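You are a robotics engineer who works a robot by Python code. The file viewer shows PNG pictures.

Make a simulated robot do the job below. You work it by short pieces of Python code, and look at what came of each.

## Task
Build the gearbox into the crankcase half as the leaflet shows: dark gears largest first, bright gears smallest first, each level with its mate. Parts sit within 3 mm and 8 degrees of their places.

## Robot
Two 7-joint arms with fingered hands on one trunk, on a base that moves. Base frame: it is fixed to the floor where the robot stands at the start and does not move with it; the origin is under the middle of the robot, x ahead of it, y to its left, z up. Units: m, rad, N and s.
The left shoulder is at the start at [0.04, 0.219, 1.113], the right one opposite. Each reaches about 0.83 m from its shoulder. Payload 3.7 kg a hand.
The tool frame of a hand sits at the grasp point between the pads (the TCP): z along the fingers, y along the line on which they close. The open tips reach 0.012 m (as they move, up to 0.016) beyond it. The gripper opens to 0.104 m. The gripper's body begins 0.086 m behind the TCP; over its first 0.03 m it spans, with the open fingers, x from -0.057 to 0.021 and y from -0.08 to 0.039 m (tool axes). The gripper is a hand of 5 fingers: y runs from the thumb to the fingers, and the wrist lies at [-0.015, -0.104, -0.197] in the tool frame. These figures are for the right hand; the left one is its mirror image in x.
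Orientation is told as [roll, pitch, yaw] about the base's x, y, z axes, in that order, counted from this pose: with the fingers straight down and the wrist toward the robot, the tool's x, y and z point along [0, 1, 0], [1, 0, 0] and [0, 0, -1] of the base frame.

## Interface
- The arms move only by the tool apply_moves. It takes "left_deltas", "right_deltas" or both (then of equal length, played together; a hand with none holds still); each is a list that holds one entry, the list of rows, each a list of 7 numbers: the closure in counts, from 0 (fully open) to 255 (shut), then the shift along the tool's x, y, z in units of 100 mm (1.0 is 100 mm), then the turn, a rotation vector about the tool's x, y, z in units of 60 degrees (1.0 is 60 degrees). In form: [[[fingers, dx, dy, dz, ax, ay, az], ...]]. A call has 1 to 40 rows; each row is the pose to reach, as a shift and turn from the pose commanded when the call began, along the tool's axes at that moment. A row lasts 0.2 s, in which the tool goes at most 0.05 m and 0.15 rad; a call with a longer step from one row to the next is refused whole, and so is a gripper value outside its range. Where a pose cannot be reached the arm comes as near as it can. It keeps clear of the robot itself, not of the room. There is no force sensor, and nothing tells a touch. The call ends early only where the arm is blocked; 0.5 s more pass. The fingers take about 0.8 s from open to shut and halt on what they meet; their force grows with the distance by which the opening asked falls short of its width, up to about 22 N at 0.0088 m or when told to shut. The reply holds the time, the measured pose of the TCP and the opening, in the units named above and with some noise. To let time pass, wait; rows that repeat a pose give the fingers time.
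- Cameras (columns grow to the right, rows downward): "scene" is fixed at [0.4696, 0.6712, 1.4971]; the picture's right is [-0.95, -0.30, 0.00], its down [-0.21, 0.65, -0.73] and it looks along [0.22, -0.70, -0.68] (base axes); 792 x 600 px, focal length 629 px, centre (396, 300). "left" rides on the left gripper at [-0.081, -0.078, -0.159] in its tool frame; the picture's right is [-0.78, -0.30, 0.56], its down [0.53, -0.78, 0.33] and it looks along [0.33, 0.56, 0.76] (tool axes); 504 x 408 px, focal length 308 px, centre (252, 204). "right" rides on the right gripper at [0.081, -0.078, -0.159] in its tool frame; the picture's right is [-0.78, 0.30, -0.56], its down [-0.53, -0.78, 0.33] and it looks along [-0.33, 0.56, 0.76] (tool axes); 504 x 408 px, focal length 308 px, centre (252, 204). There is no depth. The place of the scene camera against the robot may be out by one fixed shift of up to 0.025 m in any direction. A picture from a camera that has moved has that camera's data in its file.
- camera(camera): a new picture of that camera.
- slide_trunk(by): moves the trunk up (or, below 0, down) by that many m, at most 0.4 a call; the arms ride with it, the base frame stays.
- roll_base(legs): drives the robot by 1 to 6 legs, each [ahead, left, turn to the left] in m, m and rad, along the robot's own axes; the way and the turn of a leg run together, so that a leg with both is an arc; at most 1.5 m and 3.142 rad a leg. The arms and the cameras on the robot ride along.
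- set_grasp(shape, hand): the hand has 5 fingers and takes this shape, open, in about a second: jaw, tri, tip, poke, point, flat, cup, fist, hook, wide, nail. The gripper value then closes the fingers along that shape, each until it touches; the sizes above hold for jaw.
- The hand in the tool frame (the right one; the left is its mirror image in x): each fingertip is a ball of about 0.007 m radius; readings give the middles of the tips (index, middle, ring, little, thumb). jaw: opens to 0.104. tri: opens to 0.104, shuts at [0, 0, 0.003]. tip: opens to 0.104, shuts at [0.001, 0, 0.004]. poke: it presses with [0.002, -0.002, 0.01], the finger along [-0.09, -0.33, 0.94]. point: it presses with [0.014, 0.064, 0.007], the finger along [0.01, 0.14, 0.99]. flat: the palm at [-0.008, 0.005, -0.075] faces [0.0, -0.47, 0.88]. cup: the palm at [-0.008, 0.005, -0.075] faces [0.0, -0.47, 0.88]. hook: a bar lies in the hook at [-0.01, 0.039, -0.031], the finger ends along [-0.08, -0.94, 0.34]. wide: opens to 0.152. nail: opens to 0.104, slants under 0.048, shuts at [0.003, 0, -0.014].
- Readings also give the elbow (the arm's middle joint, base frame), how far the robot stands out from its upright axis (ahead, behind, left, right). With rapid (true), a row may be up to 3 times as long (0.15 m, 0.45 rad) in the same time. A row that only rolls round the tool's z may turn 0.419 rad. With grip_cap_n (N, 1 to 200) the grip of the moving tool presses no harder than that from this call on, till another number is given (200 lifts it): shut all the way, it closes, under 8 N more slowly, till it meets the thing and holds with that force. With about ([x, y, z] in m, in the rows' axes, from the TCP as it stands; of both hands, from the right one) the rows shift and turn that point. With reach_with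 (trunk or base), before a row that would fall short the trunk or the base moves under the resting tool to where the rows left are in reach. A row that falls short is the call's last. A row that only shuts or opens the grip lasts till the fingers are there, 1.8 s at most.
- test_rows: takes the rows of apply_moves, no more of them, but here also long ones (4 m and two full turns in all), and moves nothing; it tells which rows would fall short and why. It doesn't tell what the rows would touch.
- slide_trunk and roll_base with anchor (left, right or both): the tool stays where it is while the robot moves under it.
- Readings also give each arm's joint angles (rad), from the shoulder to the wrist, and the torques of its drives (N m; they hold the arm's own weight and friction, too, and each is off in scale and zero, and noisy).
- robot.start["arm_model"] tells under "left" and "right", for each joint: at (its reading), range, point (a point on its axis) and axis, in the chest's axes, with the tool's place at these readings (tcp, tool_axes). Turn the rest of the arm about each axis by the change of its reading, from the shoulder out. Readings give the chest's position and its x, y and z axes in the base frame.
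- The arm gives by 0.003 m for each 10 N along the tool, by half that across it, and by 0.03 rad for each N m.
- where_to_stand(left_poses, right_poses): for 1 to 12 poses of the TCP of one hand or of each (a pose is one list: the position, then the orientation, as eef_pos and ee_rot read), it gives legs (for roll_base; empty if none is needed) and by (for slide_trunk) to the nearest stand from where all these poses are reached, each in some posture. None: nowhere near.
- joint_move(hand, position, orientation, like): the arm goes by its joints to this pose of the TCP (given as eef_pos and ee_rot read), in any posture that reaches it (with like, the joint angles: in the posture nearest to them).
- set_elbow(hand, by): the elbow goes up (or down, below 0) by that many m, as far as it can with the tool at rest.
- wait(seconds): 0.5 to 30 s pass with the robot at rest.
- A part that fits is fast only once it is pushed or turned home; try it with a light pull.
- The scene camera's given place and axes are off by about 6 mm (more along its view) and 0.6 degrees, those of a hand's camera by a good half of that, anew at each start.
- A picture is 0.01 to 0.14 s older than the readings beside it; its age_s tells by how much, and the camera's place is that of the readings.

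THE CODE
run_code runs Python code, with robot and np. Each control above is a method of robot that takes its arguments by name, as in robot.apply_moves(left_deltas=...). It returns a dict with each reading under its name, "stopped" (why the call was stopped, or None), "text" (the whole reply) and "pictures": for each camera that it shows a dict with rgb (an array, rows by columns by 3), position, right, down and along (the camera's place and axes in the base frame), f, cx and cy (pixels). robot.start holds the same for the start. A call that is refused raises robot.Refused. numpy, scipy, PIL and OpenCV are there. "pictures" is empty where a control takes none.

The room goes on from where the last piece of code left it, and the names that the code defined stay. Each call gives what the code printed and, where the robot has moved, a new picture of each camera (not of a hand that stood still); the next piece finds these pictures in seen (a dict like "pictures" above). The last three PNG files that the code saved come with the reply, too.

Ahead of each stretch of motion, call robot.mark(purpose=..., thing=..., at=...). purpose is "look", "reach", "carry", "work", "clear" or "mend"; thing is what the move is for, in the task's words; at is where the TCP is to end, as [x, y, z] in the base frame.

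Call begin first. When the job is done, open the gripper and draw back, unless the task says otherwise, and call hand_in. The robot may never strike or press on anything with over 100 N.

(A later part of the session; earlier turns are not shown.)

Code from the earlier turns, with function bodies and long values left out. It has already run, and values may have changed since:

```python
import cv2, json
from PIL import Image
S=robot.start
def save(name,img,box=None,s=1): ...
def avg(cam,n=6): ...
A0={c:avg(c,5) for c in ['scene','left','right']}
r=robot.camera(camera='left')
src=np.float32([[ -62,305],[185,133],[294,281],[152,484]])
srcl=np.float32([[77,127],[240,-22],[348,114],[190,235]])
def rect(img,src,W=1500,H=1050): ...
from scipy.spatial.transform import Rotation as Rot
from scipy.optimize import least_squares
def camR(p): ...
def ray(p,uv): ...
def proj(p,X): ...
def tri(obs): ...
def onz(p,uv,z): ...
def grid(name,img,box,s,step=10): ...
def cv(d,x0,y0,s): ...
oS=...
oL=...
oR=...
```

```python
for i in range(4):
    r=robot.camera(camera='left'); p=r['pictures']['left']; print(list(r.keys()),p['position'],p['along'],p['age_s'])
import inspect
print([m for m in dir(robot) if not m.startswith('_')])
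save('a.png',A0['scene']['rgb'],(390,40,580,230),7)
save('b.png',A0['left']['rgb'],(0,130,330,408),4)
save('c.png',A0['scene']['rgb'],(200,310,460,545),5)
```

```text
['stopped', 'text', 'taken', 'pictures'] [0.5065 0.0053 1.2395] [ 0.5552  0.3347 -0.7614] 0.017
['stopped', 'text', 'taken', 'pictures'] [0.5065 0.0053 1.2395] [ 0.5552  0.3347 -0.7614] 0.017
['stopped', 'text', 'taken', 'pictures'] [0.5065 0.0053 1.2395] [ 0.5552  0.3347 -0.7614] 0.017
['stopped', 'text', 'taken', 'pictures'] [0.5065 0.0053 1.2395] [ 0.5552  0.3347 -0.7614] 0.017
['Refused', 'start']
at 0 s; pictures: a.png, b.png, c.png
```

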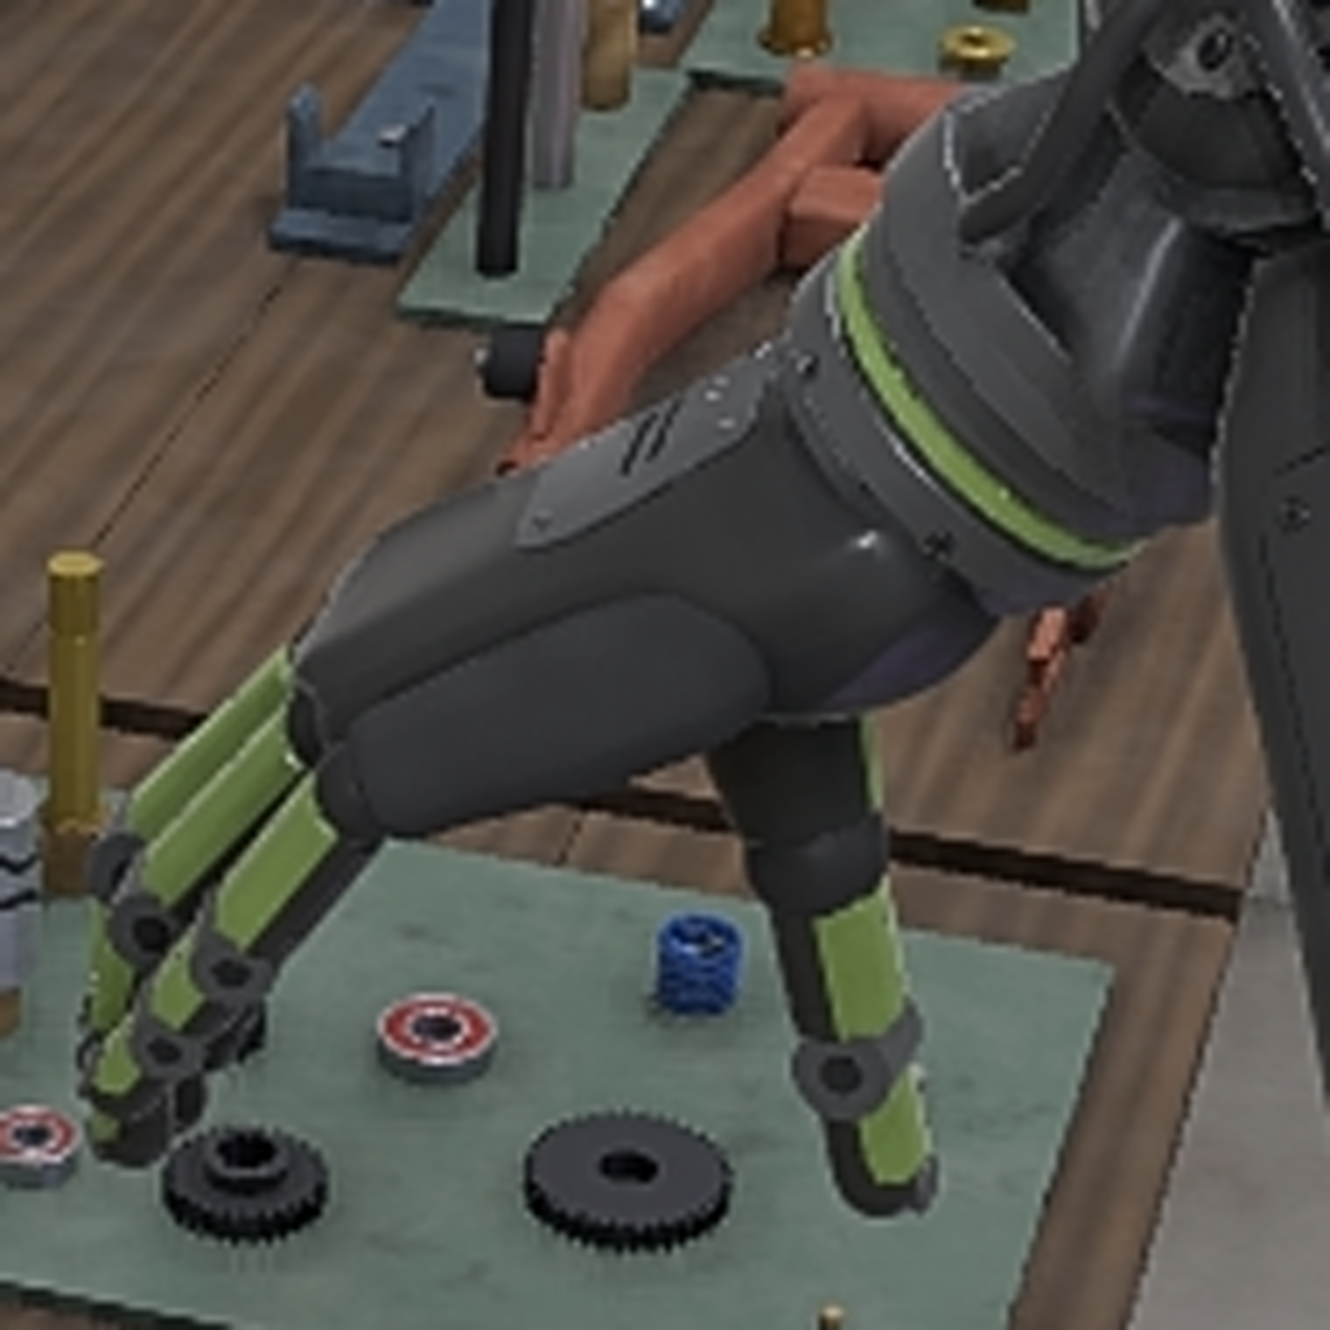

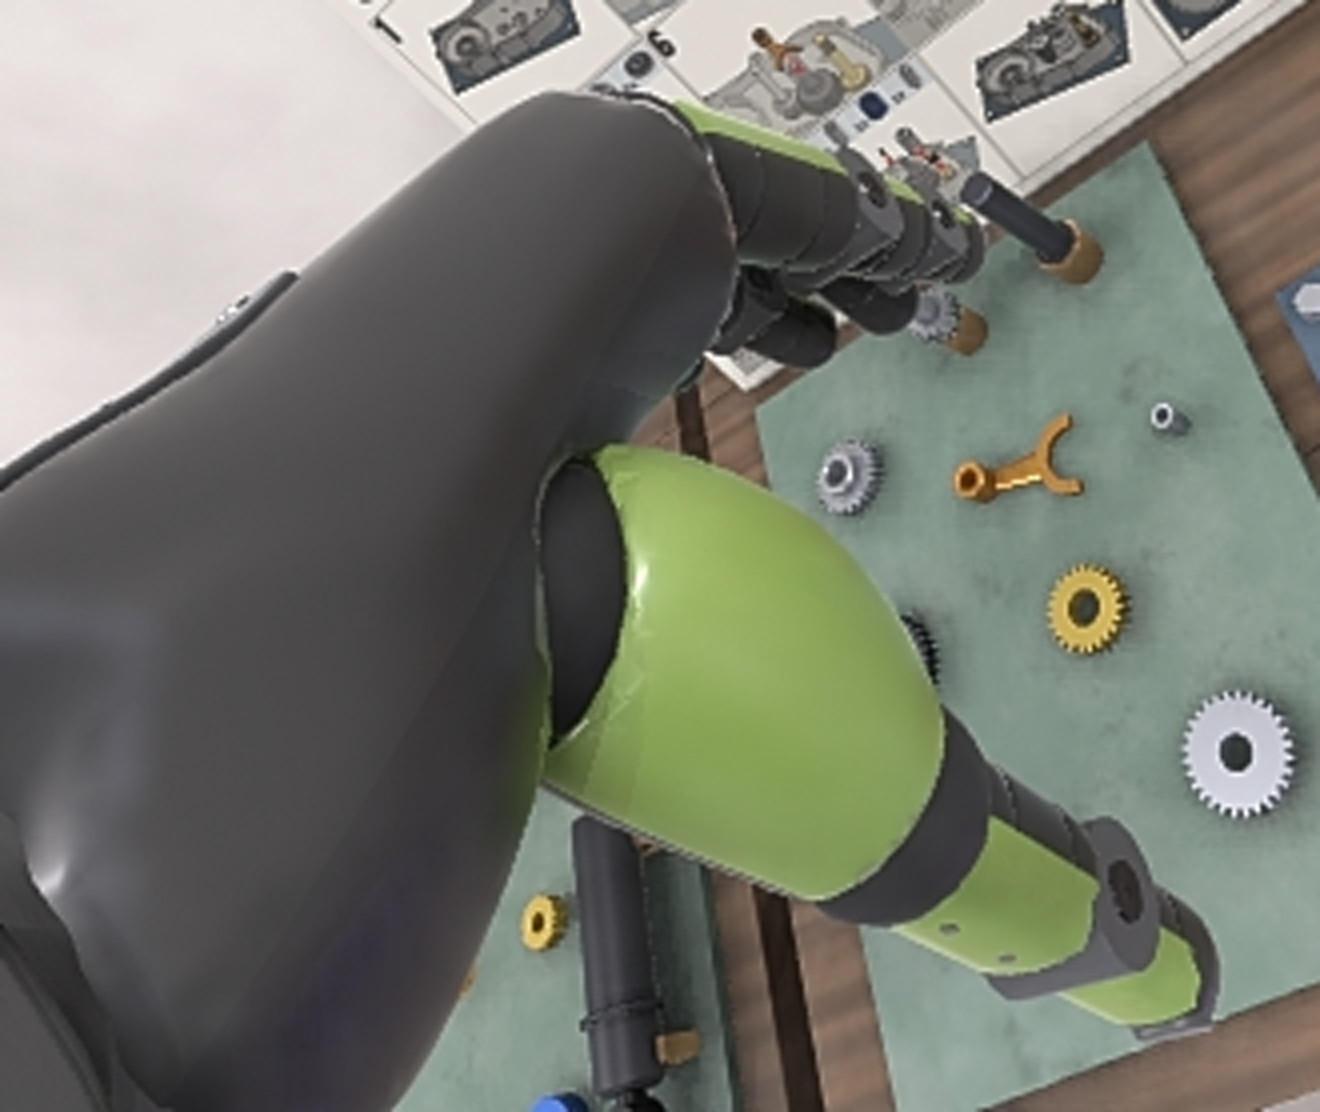

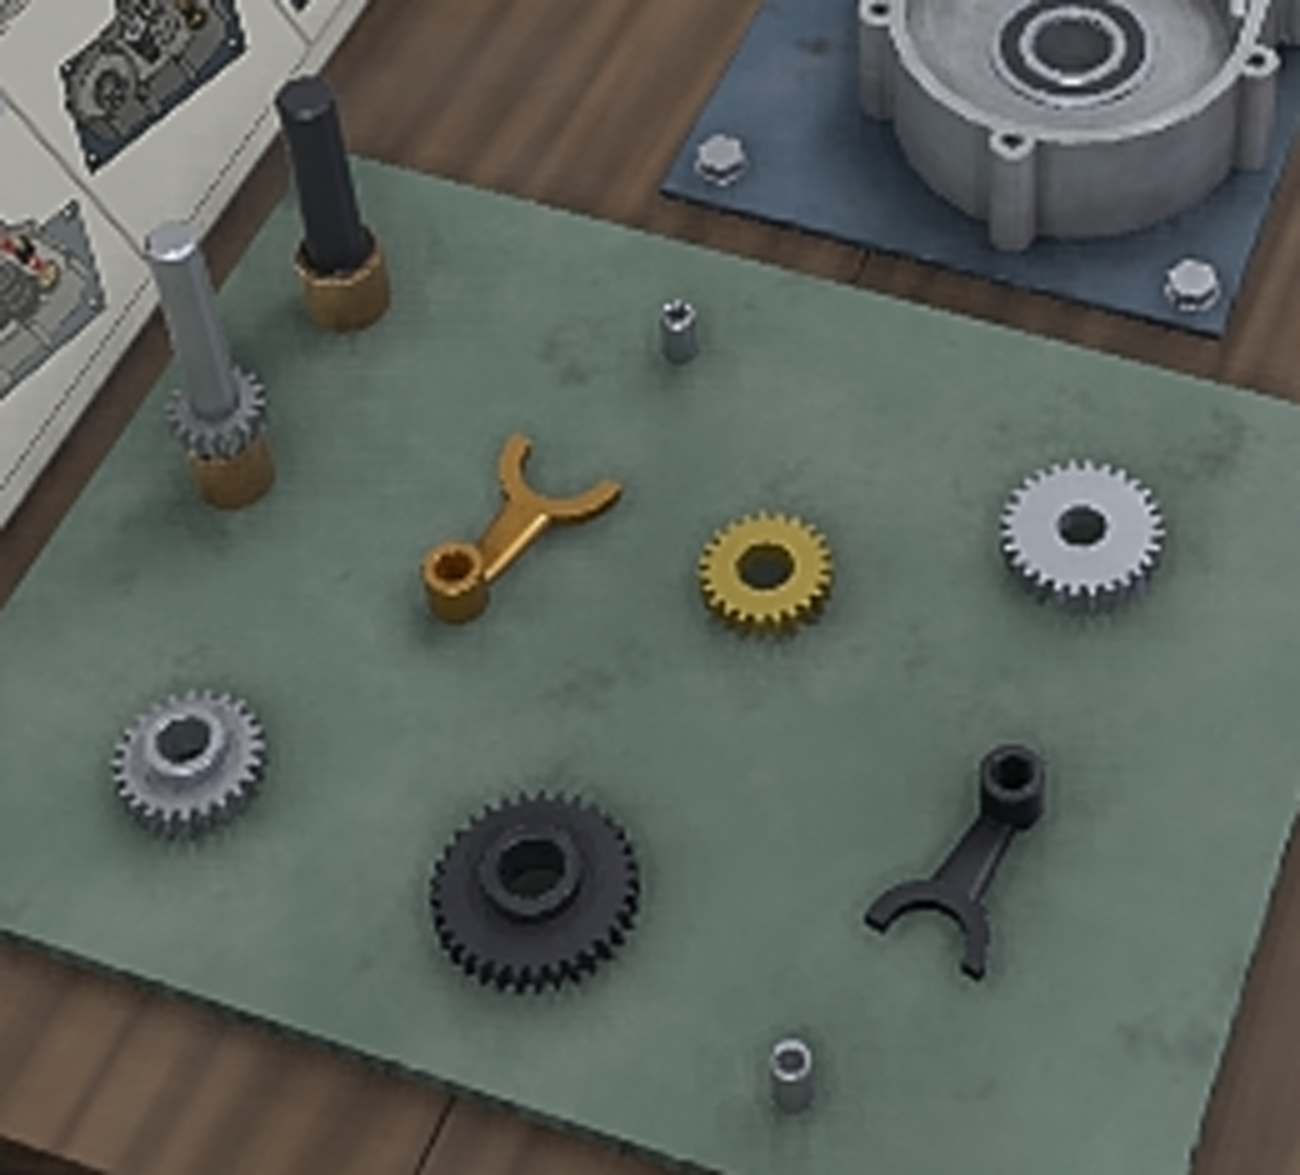

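```python
R0=np.array([[0,1,0],[1,0,0],[0,0,-1.]]).T
def Rrpy(rpy): return Rot.from_euler('xyz',rpy).as_matrix()@R0
def rpyR(R): return Rot.from_matrix(R@R0.T).as_euler('xyz')
# ---- bundle adjustment
VIEWS=[]  # dict(cam,p,obs)
VIEWS+= [dict(cam='scene',p=A0['scene'],obs=oS),dict(cam='left',p=A0['left'],obs=oL),dict(cam='right',p=A0['right'],obs=oR)]
CAL={c:np.zeros(6) for c in ['scene','left','right']}
def corr(p,c6):
    R=camR(p); q=dict(p); q['position']=p['position']+R@c6[:3]
    R2=R@Rot.from_rotvec(c6[3:]).as_matrix(); q['right'],q['down'],q['along']=R2.T
    return q
GROUPS=dict(floor=['rod','drum','kick','sout','sin'],rim=['dfar','dnear','a','b','c','d','e','f'],bolt=['FL','NL','NR'],mat=['mR1','mR2','mL2'])
def BA(verbose=True):
    cnt={}
    for v in VIEWS:
        for k in v['obs']: cnt[k]=cnt.get(k,0)+1
    ks=[k for k in cnt if cnt[k]>1]
    X0=[tri([(corr(v['p'],CAL[v['cam']]),v['obs'][k]) for v in VIEWS if k in v['obs']])[0] for k in ks]
    x0=np.r_[CAL['scene'],CAL['left'],CAL['right'],np.ravel(X0)]
    idx={k:i for i,k in enumerate(ks)}
    def res(x):
        C=dict(scene=x[:6],left=x[6:12],right=x[12:18]);X=x[18:].reshape(-1,3);r=[]
        r+=list(C['scene']/np.r_[[0.016]*3,[0.008]*3])
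        for c in['left','right']: r+=list(C[c]/np.r_[[0.003]*3,[0.005]*3])
        for v in VIEWS:
            q=corr(v['p'],C[v['cam']]); kk=[k for k in v['obs'] if k in idx]
            r+=list(((proj(q,X[[idx[k] for k in kk]])-np.array([v['obs'][k] for k in kk]))/0.3).ravel())
        for g in GROUPS.values():
            z=X[[idx[k] for k in g if k in idx],2]; r+=list((z-z.mean())/0.0002)
        return np.array(r)
    s=least_squares(res,x0,loss='soft_l1',f_scale=2,x_scale=0.001)
    x=s.x;CAL.update(scene=x[:6],left=x[6:12],right=x[12:18])
    PT={k:x[18:].reshape(-1,3)[i] for k,i in idx.items()}
    print('rms',np.sqrt(np.mean(s.fun**2)),{k:v.round(4) for k,v in CAL.items()})
    return PT
PT=BA()
for k in PT: print(k,PT[k].round(4))
sc=corr(A0['scene'],CAL['scene'])
for uv in [(590,560),(600,520),(625,482)]: print([onz(sc,uv,z).round(2) for z in (0.1,0.2,0.3)])
print(onz(sc,(456,590),0.775),onz(sc,(566,170),0.775))
L=[[0.83,0.16,0.85,0,0,0],[0.83,0.16,0.93,0,0,0],[0.83,0.24,0.93,0,0,0],[0.80,0.32,0.79,0,0,0],[0.60,0.39,0.79,0,0,0],[0.655,-0.155,0.81,0,0,0],[0.655,-0.155,0.93,0,0,0],[0.70,-0.085,0.93,0,0,0]]
Rr=[[0.82,-0.44,0.86,0,0,0],[0.82,-0.44,0.95,0,0,0],[0.82,-0.28,0.93,0,0,0],[0.78,-0.29,0.79,0,0,0],[0.55,-0.41,0.79,0,0,0],[0.655,-0.067,0.8,0,0,0],[0.71,-0.117,0.95,0,0,0]]
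print(robot.where_to_stand(left_poses=L,right_poses=Rr)['text'])
```

```text
rms 0.5380599468575423 {'scene': array([-0.0012,  0.0144, -0.0068, -0.0015, -0.0082, -0.0013]), 'left': array([-0.0003,  0.0002, -0.0028,  0.003 ,  0.0048, -0.0002]), 'right': array([-0.0006, -0.0006,  0.0024, -0.0055, -0.0003, -0.0029])}
rod [ 0.6975 -0.0866  0.7981]
drum [ 0.7105 -0.1206  0.7981]
kick [ 0.6524 -0.1537  0.7981]
sout [ 0.6531 -0.1094  0.7981]
sin [ 0.6539 -0.0698  0.7981]
dfar [ 0.7385 -0.0496  0.8159]
dnear [ 0.5943 -0.0385  0.8159]
a [ 0.7317 -0.1569  0.8158]
b [ 0.6434 -0.1966  0.8158]
c [ 0.5995 -0.1121  0.8159]
d [0.5963 0.0223 0.8159]
e [0.6566 0.0767 0.8159]
f [0.7122 0.0358 0.8158]
crank [0.6554 0.0173 0.7994]
FL [0.7515 0.0765 0.7797]
NL [0.5986 0.0812 0.7797]
NR [ 0.5952 -0.1967  0.7797]
b_small [ 0.7906 -0.2959  0.786 ]
b_big [ 0.6957 -0.3837  0.7853]
D1 [ 0.6272 -0.3317  0.7849]
D3 [ 0.7279 -0.2969  0.7932]
rodtop [ 0.8272 -0.286   0.8606]
drumtop [ 0.825  -0.3578  0.8604]
kicktop [ 0.8245 -0.4423  0.883 ]
spring [ 0.6301 -0.435   0.7976]
peg [ 0.5615 -0.2858  0.7825]
dow1 [0.7342 0.1516 0.7945]
mR1 [ 0.8681 -0.2435  0.7757]
mR2 [ 0.5186 -0.2349  0.7757]
B4 [0.6033 0.1817 0.7849]
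Y [0.6815 0.2206 0.7847]
ofork [0.7596 0.2502 0.7916]
B3 [0.8035 0.3209 0.7902]
outtop [0.8359 0.1635 0.864 ]
mL2 [0.5251 0.1158 0.7757]
[array([ 0.25, -0.05,  0.1 ]), array([0.27, 0.01, 0.2 ]), array([0.28, 0.06, 0.3 ])]
[array([ 0.24, -0.15,  0.1 ]), array([ 0.26, -0.09,  0.2 ]), array([ 0.27, -0.03,  0.3 ])]
[array([ 0.19, -0.27,  0.1 ]), array([ 0.21, -0.2 ,  0.2 ]), array([ 0.23, -0.13,  0.3 ])]
[0.49511945 0.38966547 0.775     ] [ 0.48376609 -0.53576009  0.775     ]
legs: [[0.225, -0.075, 0.0]]
by: 0.0
at 0 s; pictures: scene
```

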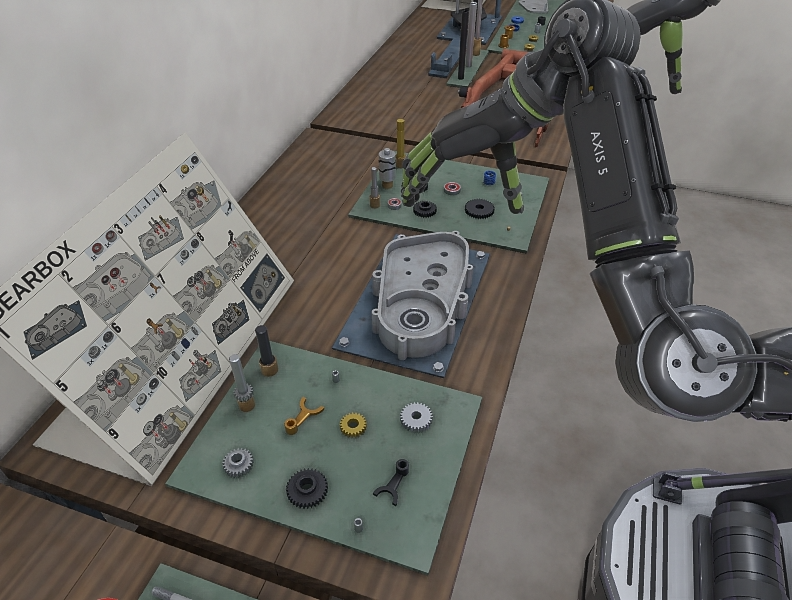

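```python
AM=S['arm_model']
def fk(side,q):
    m=AM[side];R=np.eye(3);t=np.zeros(3);pts=[];axs=[]
    for i in range(7):
        p=np.array(m['point'][i]);a=np.array(m['axis'][i]);a=a/np.linalg.norm(a)
        pts.append(R@p+t);axs.append(R@a)
        Ri=Rot.from_rotvec(a*(q[i]-m['at'][i])).as_matrix()
        t=R@(p-Ri@p)+t;R=R@Ri
    return R@np.array(m['tcp'])+t,R@np.array(m['tool_axes']).T,np.array(pts),np.array(axs)
def ik(side,p,R,chest,q0=None):
    m=AM[side];rg=np.array(m['range']);mid=rg.mean(1);half=(rg[:,1]-rg[:,0])/2
    q0=np.array(m['at']) if q0 is None else q0
    def res(q):
        pp,RR,_,_=fk(side,q)
        return np.r_[(pp+chest-p)*1000,Rot.from_matrix(RR@R.T).as_rotvec()*300,((q-mid)/half)**3*0.5]
    s=least_squares(res,np.clip(q0,rg[:,0]+.01,rg[:,1]-.01),bounds=(rg[:,0],rg[:,1]))
    return s.x,np.linalg.norm(s.fun[:6]),np.min(np.minimum(s.x-rg[:,0],rg[:,1]-s.x))
for ch in [np.array([0.225,-0.06,1.111]),np.array([0.225,-0.06,1.19])]:
  print(ch)
  for side,LL in [('left',[(0.836,0.163,0.85,0),(0.836,0.163,0.93,0),(0.80,0.32,0.79,0),(0.6,0.39,0.79,0),(0.6,0.18,0.79,0),(0.652,-0.154,0.81,0),(0.652,-0.154,0.81,-30),(0.652,-0.154,0.92,0),(0.7,-0.087,0.85,20),(0.6,0.26,0.79,-70),(0.6,0.26,0.79,-90)]),('right',[(0.825,-0.442,0.87,0),(0.825,-0.442,0.95,0),(0.79,-0.296,0.785,0),(0.55,-0.43,0.785,0),(0.654,-0.07,0.81,0),(0.654,-0.07,0.81,30),(0.654,-0.07,0.92,0)])]:
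    for x,y,z,yw in LL:
        q,e,mg=ik(side,np.array([x,y,z]),Rrpy([0,0,np.radians(yw)]),ch)
        print(side,(x,y,z,yw),q.round(2),round(e,1),round(mg,2),(fk(side,q)[2][3]+ch).round(2))
```

```text
[ 0.225 -0.06   1.111]
left (0.836, 0.163, 0.85, 0) [ 1.24  0.73 -1.28  1.5   0.87 -1.15  0.82] 0.0 0.86 [0.5  0.36 1.04]
left (0.836, 0.163, 0.93, 0) [ 1.48  0.76 -1.38  1.52  1.04 -1.23  0.81] 0.0 0.78 [0.51 0.36 1.09]
left (0.8, 0.32, 0.79, 0) [ 0.9   1.   -0.99  1.45  0.97 -0.93  0.45] 0.0 1.06 [0.41 0.42 1.01]
left (0.6, 0.39, 0.79, 0) [ 0.35  1.74 -0.93  2.02  0.91 -0.44  0.81] 0.0 0.5 [0.26 0.48 1.15]
left (0.6, 0.18, 0.79, 0) [ 0.69  1.2  -1.14  2.38  0.47 -1.25  1.24] 0.0 0.14 [0.35 0.45 1.02]
left (0.652, -0.154, 0.81, 0) [ 1.4   0.03 -1.75  1.73  0.74 -1.55  1.79] 0.0 0.43 [0.58 0.15 1.06]
left (0.652, -0.154, 0.81, -30) [ 1.23  0.2  -1.56  1.81  0.65 -1.3   1.16] 0.0 0.6 [0.56 0.2  1.01]
left (0.652, -0.154, 0.92, 0) [ 1.81  0.02 -1.77  1.79  1.13 -1.47  1.84] 0.0 0.42 [0.57 0.15 1.18]
left (0.7, -0.087, 0.85, 20) [ 1.62  0.1  -1.84  1.7   0.99 -1.57  2.02] 0.0 0.44 [0.58 0.17 1.12]
left (0.6, 0.26, 0.79, -70) [ 0.22  1.27 -0.42  1.87  1.76 -1.07 -0.97] 0.0 0.64 [0.3  0.46 1.02]
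left (0.6, 0.26, 0.79, -90) [ 0.59  1.25 -0.78  1.74  1.9  -1.25 -1.32] 0.0 0.75 [0.34 0.46 1.02]
right (0.825, -0.442, 0.87, 0) [-1.06  2.32  0.53  1.4   1.74 -0.43  0.52] 0.0 0.09 [ 0.47 -0.5   1.21]
right (0.825, -0.442, 0.95, 0) [-0.92  2.28  0.62  1.4   1.81 -0.64  0.42] 0.0 0.23 [ 0.44 -0.51  1.23]
right (0.79, -0.296, 0.785, 0) [-1.15  2.57  0.48  1.7   0.82 -0.46  1.72] 15.6 0.0 [ 0.52 -0.44  1.21]
right (0.55, -0.43, 0.785, 0) [ 0.36  1.75 -1.04  2.33  0.42 -0.62  1.32] 0.0 0.19 [ 0.26 -0.59  1.15]
right (0.654, -0.07, 0.81, 0) [-1.15  2.57  0.87  2.23  0.81 -0.95  1.95] 100.1 0.0 [ 0.52 -0.44  1.21]
right (0.654, -0.07, 0.81, 30) [-1.15  2.57  0.8   2.18  0.71 -0.63  1.57] 69.8 0.0 [ 0.52 -0.44  1.21]
right (0.654, -0.07, 0.92, 0) [-1.15  2.57  1.19  2.21  1.09 -1.19  1.76] 59.8 0.0 [ 0.52 -0.44  1.22]
[ 0.225 -0.06   1.19 ]
left (0.836, 0.163, 0.85, 0) [ 1.02  0.67 -1.15  1.41  0.71 -1.06  0.78] 0.0 0.95 [0.49 0.34 1.06]
left (0.836, 0.163, 0.93, 0) [ 1.25  0.73 -1.28  1.5   0.87 -1.15  0.82] 0.0 0.86 [0.5  0.36 1.12]
left (0.8, 0.32, 0.79, 0) [ 0.71  0.88 -0.86  1.31  0.86 -0.81  0.37] 0.0 1.19 [0.41 0.4  1.04]
left (0.6, 0.39, 0.79, 0) [ 0.2   1.55 -0.91  1.87  0.61 -0.38  0.99] 0.0 0.64 [0.28 0.48 1.17]
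left (0.6, 0.18, 0.79, 0) [ 0.33  1.07 -0.96  2.21  0.25 -1.14  1.17] 0.0 0.3 [0.33 0.43 1.04]
left (0.652, -0.154, 0.81, 0) [ 1.02  0.04 -1.59  1.61  0.37 -1.56  1.59] 0.0 0.44 [0.53 0.15 1.02]
left (0.652, -0.154, 0.81, -30) [ 0.92  0.19 -1.44  1.69  0.41 -1.25  0.99] 0.0 0.59 [0.52 0.2  1.  ]
left (0.652, -0.154, 0.92, 0) [ 1.53  0.02 -1.77  1.76  0.86 -1.53  1.83] 0.0 0.42 [0.58 0.15 1.17]
left (0.7, -0.087, 0.85, 20) [ 1.32  0.11 -1.75  1.61  0.7  -1.6   1.94] 0.0 0.4 [0.57 0.18 1.11]
left (0.6, 0.26, 0.79, -70) [ 0.15  1.13 -0.46  1.73  1.66 -1.02 -1.1 ] 0.0 0.78 [0.3  0.44 1.05]
left (0.6, 0.26, 0.79, -90) [ 0.43  1.11 -0.72  1.6   1.8  -1.2  -1.44] 0.0 0.81 [0.34 0.44 1.06]
right (0.825, -0.442, 0.87, 0) [-1.15  2.57  0.16  1.34  2.37 -0.06  0.17] 3.8 0.0 [ 0.52 -0.45  1.28]
right (0.825, -0.442, 0.95, 0) [-1.06  2.32  0.53  1.4   1.74 -0.43  0.52] 0.0 0.09 [ 0.47 -0.5   1.29]
right (0.79, -0.296, 0.785, 0) [-1.15  2.57  0.34  1.76  0.47 -0.39  2.09] 75.9 0.0 [ 0.52 -0.45  1.28]
right (0.55, -0.43, 0.785, 0) [ 0.13  1.55 -0.98  2.16  0.14 -0.61  1.45] 0.0 0.35 [ 0.28 -0.59  1.17]
right (0.654, -0.07, 0.81, 0) [-1.15  2.57  0.68  2.22  0.63 -0.8   2.08] 143.1 0.0 [ 0.52 -0.44  1.29]
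right (0.654, -0.07, 0.81, 30) [-1.15  2.57  0.62  2.17  0.43 -0.52  1.78] 118.1 0.0 [ 0.52 -0.44  1.29]
right (0.654, -0.07, 0.92, 0) [-1.15  2.57  0.95  2.24  0.89 -1.01  1.9 ] 86.2 0.0 [ 0.52 -0.44  1.29]
at 0 s; pictures: none, as the robot has not moved
```

```python
LOG=[]
def show(r,sides=('left','right')):
    print('t',r['time_s'],'stopped',r['stopped'])
    for s in sides:
        print(s,np.round(r[s+'_eef_pos'],4),np.round(np.degrees(r[s+'_ee_rot']),2),'gap',r[s+'_finger_gap'],r[s+'_shape'],'q',np.round(r[s+'_joint angles'],2))
        print('   tips',np.round(np.array(r[s+'_fingertips'])*1000,1).tolist())
robot.mark(purpose='reach',thing='bearings',at=[0.62,-0.33,1.09])
r=robot.roll_base(legs=[[0.205,-0.057,0.0]]); LOG.append(r)
print(r['text'])
```

```text
time_s: 2.4
left_eef_pos: [0.7905, 0.0274, 1.0811]
left_ee_rot: [0.001, 0.002, -0.001]
left_finger_gap: 0.1034
left_shape: jaw
left_fingertips: [[-0.0065, 0.0578, 0.0019], [0.0111, 0.0589, 0.0048], [0.0278, 0.0598, -0.0002], [0.0426, 0.0565, -0.0191], [0.0003, -0.0589, 0.0013]]
left_joint angles: [1.473, 0.278, -0.827, 1.456, 0.77, -1.861, 0.777]
left_joint torques: [17.55, 1.07, 4.6, 2.86, -0.64, 0.71, 0.32]
left_elbow: [0.5543, 0.2348, 1.0951]
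right_eef_pos: [0.62, -0.3258, 1.0893]
right_ee_rot: [0.002, 0.002, 0.001]
right_finger_gap: 0.1037
right_shape: jaw
right_fingertips: [[0.006, 0.058, 0.0034], [-0.0107, 0.0591, 0.0041], [-0.0289, 0.0583, -0.0003], [-0.0425, 0.0571, -0.0194], [0.0, -0.0593, 0.0024]]
right_joint angles: [-0.127, 2.197, 0.501, 2.152, 1.765, -1.035, 0.913]
right_joint torques: [7.22, 6.84, 4.66, -3.82, -0.55, 0.52, 0.08]
right_elbow: [0.2883, -0.5286, 1.3001]
trunk travel left (down, up): [-0.35, 0.121]
robot x, y, heading: [0.2072, -0.0591, -0.003]
stands out: [0.659, 0.374, 0.367, 0.551]
chest position: [0.2099, -0.059, 1.1121]
chest axes: [[1.0, 0.0, -0.0019], [0.0, 1.0, 0.0012], [0.0019, -0.0012, 1.0]]
at 2 s; pictures: scene, right, left
```

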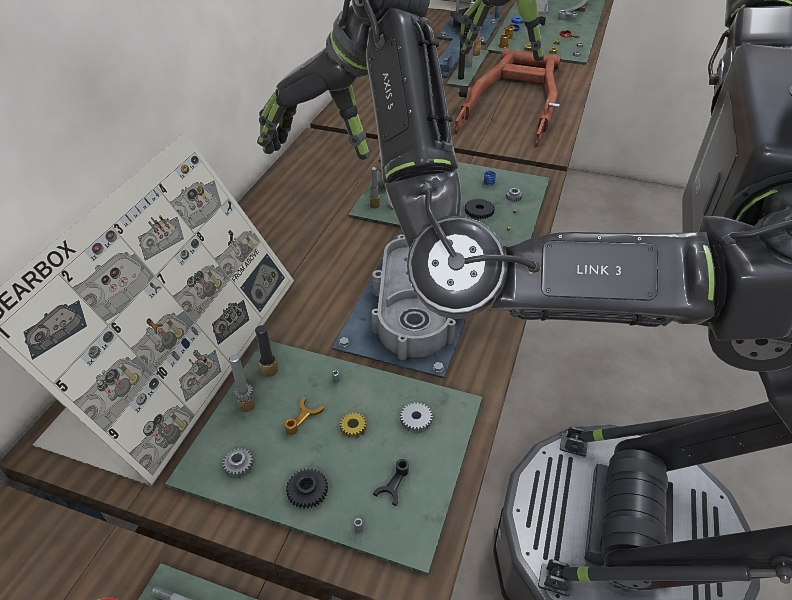

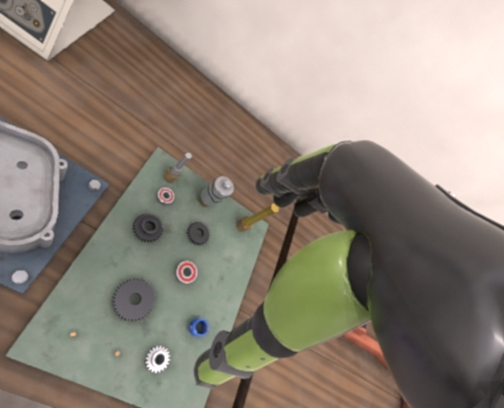

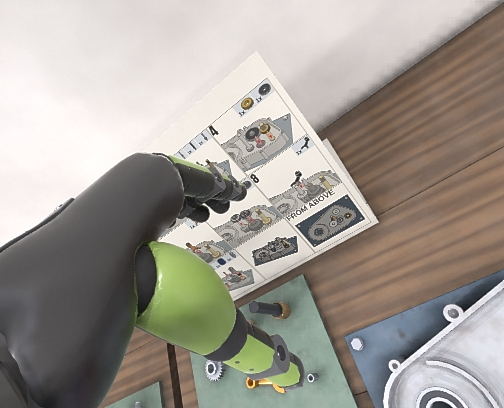

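```python
A1={k:dict(v) for k,v in seen.items()}
for c in ['left','right']:
    p=A1[c]; R=Rrpy(r[c+'_ee_rot']); print(c,p['position'],R.T@(p['position']-np.array(r[c+'_eef_pos'])),p['age_s'])
    p=A0[c]; R=Rrpy(S[c+'_ee_rot']); print(c,p['position'],R.T@(p['position']-np.array(S[c+'_eef_pos'])))
grid('a.png',A1['right']['rgb'],(0,130,290,400),5)
grid('b.png',A1['left']['rgb'],(170,60,504,408),4)
```

```text
left [ 0.712  -0.0547  1.2406] [-0.08201908 -0.0787367  -0.15942494] 0.03
left [0.5065 0.0053 1.2395] [-0.08131807 -0.07703601 -0.15872764]
right [ 0.5428 -0.2441  1.2504] [ 0.08209889 -0.07744031 -0.16078157] 0.017
right [ 0.336  -0.1852  1.2498] [ 0.08289819 -0.07791746 -0.16003452]
at 2 s; pictures: a.png, b.png
```

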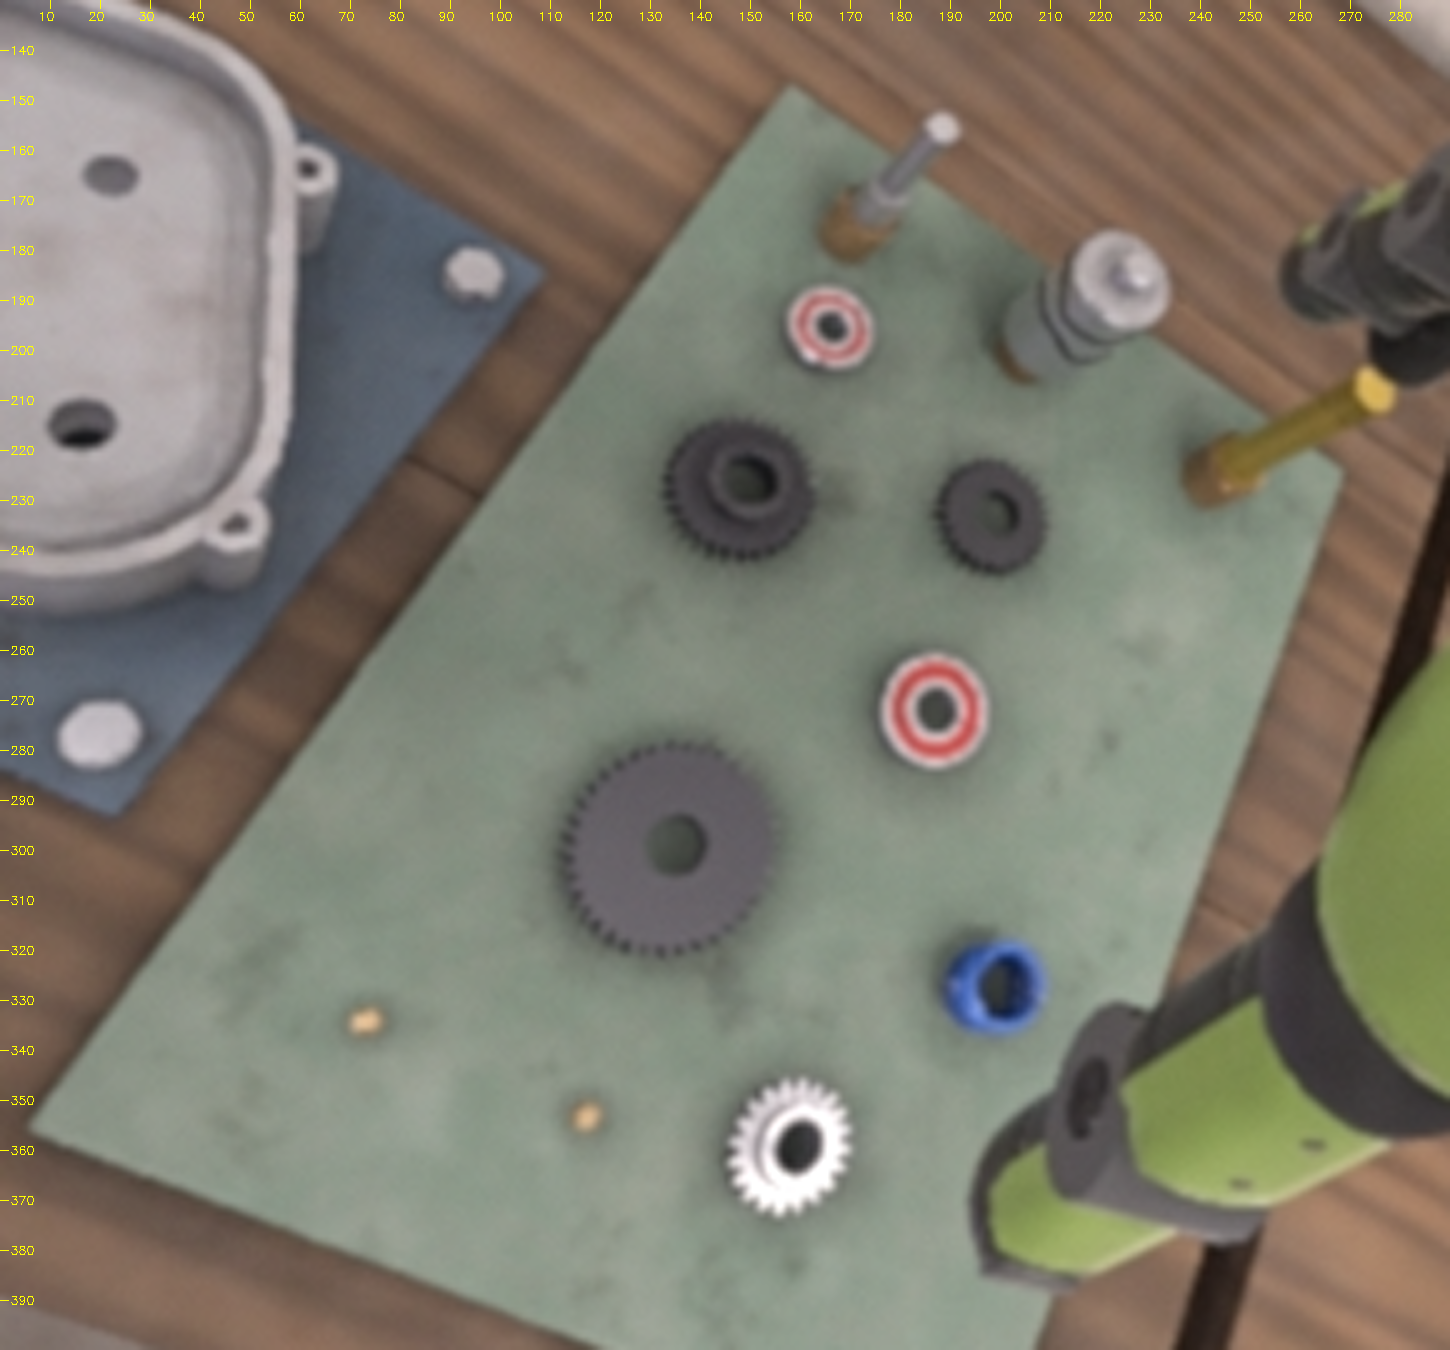

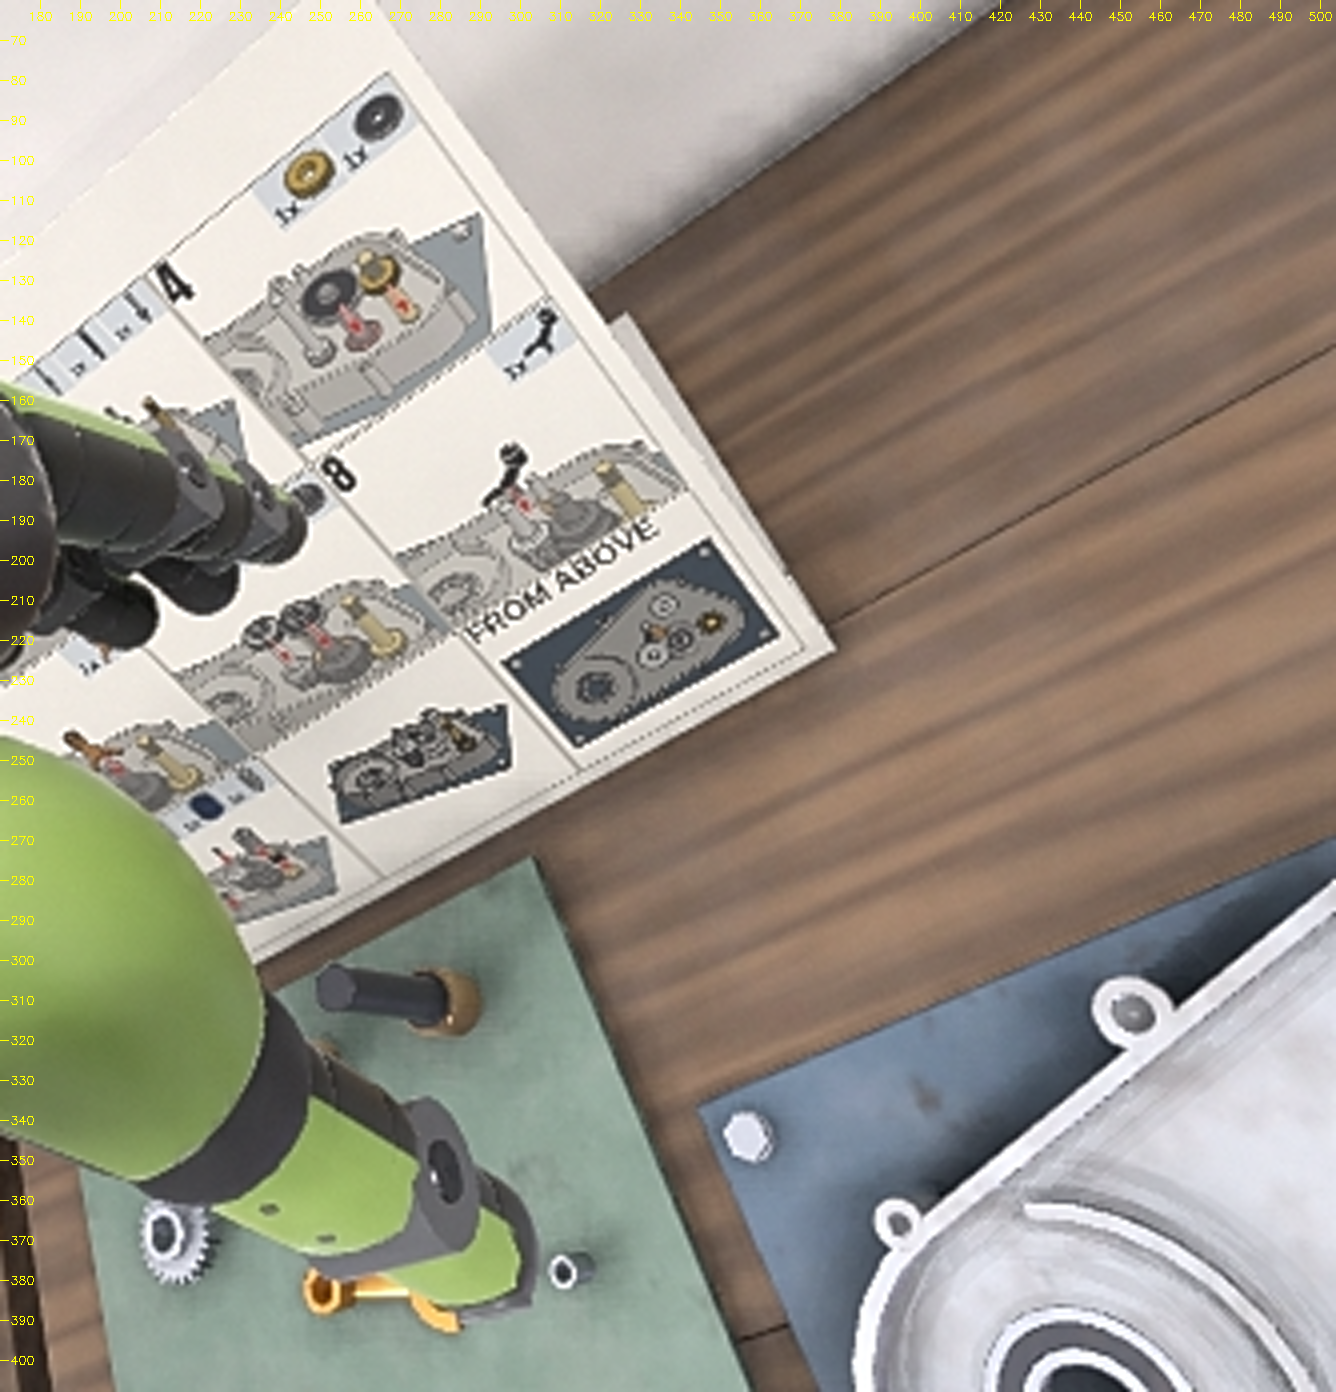

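```python
oR1=cv(dict(drum=(110,175),kick=(82,424),a=(309,169),b=(236,524),NR=(100,734),FR=(474,272),b_small=(831,327),b_big=(936,709),D1=(677,845),D3=(749,481),D4=(997,514),rodtop=(942,128),drumtop=(1138,273),kicktop=(1375,391),spring=(1006,985),peg=(368,1021),B2=(800,1146),mR1=(792,85),mR2=(29,1128),mR3=(1344,469)),0,130,5)
oL1=cv(dict(dfar=(1132,1013),f=(899,1223),FL=(747,1137),dow1=(564,1272),ofork=(322,1292),B3=(163,1237),outtop=(336,988),mL1=(531,856),leaf=(836,650)),170,60,4)
oR.update(cv(dict(FR=(743,486),D4=(1041,665),B2=(967,998),leaf=(583,107)),0,0,4))
oL.update(cv(dict(leaf=(658,135)),184,80,4))
VIEWS+=[dict(cam='right',p=A1['right'],obs=oR1),dict(cam='left',p=A1['left'],obs=oL1)]
GROUPS['bolt'].append('FR');GROUPS['mat'].append('mL1')
oL.pop('leaf');oR.pop('leaf');oL1.pop('leaf')
PT=BA()
for k in PT: print(k,PT[k].round(4))
def CP(cam,p): return corr(p,CAL[cam])
def ortho(p,c,z,half=0.03,n=400):
    # top view: up = +x, left = +y
    g=(np.arange(n)+0.5)/n*2*half-half
    X=np.stack([c[0]-g[:,None]+0*g[None,:],c[1]-g[None,:]+0*g[:,None],np.full((n,n),z)],-1)
    uv=proj(p,X).astype(np.float32)-0.5
    return cv2.remap(p['rgb'],uv[...,0],uv[...,1],cv2.INTER_CUBIC)
sc=CP('scene',A0['scene']);l0=CP('left',A0['left']);l1=CP('left',A1['left'])
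PT['intop']=onz(sc,(200+170/5,310+243/5),PT['outtop'][2]);PT['D2']=onz(sc,(200+531/5,310+867/5),PT['D3'][2]);print(PT['intop'],PT['D2'])
rows=[np.hstack([ortho(p,PT[k],PT[k][2],h,300) for k,h in [('outtop',.012),('intop',.012),('B4',.03),('Y',.03),('B3',.025)]]) for p in (sc,l0,l1)]
Image.fromarray(np.vstack(rows)).save('a.png')
```

```text
rms 0.6432963992591172 {'scene': array([-0.0079,  0.014 , -0.0122, -0.0024, -0.0048,  0.0015]), 'left': array([-0.0001, -0.0006, -0.0034,  0.007 ,  0.0007,  0.0018]), 'right': array([-0.0015, -0.0003,  0.0024, -0.0053,  0.0024,  0.0021])}
rod [ 0.7007 -0.087   0.7967]
drum [ 0.7136 -0.121   0.7968]
kick [ 0.6552 -0.1542  0.7967]
sout [ 0.6558 -0.1096  0.7967]
sin [ 0.6568 -0.0698  0.7967]
dfar [ 0.7422 -0.0498  0.8145]
dnear [ 0.5969 -0.0383  0.8145]
a [ 0.7349 -0.1577  0.8144]
b [ 0.6459 -0.197   0.8145]
c [ 0.6018 -0.1122  0.8145]
d [0.5992 0.0229 0.8145]
e [0.6601 0.0775 0.8145]
f [0.7163 0.0361 0.8144]
crank [0.6587 0.0176 0.7978]
FL [0.7559 0.0769 0.7781]
NL [0.6018 0.0822 0.778 ]
NR [ 0.5972 -0.1976  0.778 ]
b_small [ 0.7932 -0.2977  0.7845]
b_big [ 0.6973 -0.3852  0.784 ]
D1 [ 0.6288 -0.3329  0.7835]
D3 [ 0.7299 -0.2987  0.7916]
rodtop [ 0.8304 -0.2878  0.8597]
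drumtop [ 0.8287 -0.3628  0.8585]
kicktop [ 0.8268 -0.4463  0.8813]
spring [ 0.6305 -0.436   0.7967]
peg [ 0.5624 -0.2861  0.7816]
dow1 [0.7389 0.1527 0.7929]
mR1 [ 0.8719 -0.2455  0.7741]
mR2 [ 0.5196 -0.2356  0.774 ]
B4 [0.6069 0.1835 0.7834]
Y [0.6857 0.2225 0.7835]
ofork [0.7642 0.2524 0.7912]
B3 [0.8083 0.3237 0.7905]
outtop [0.8409 0.1644 0.8635]
mL2 [0.5279 0.1172 0.774 ]
mL1 [0.8803 0.1093 0.774 ]
FR [ 0.7494 -0.2012  0.778 ]
D4 [ 0.7654 -0.376   0.7852]
B2 [ 0.5721 -0.3991  0.7907]
[0.85041284 0.22485466 0.86345191] [0.70738418 0.33035033 0.79160727]
at 2 s; pictures: a.png
```

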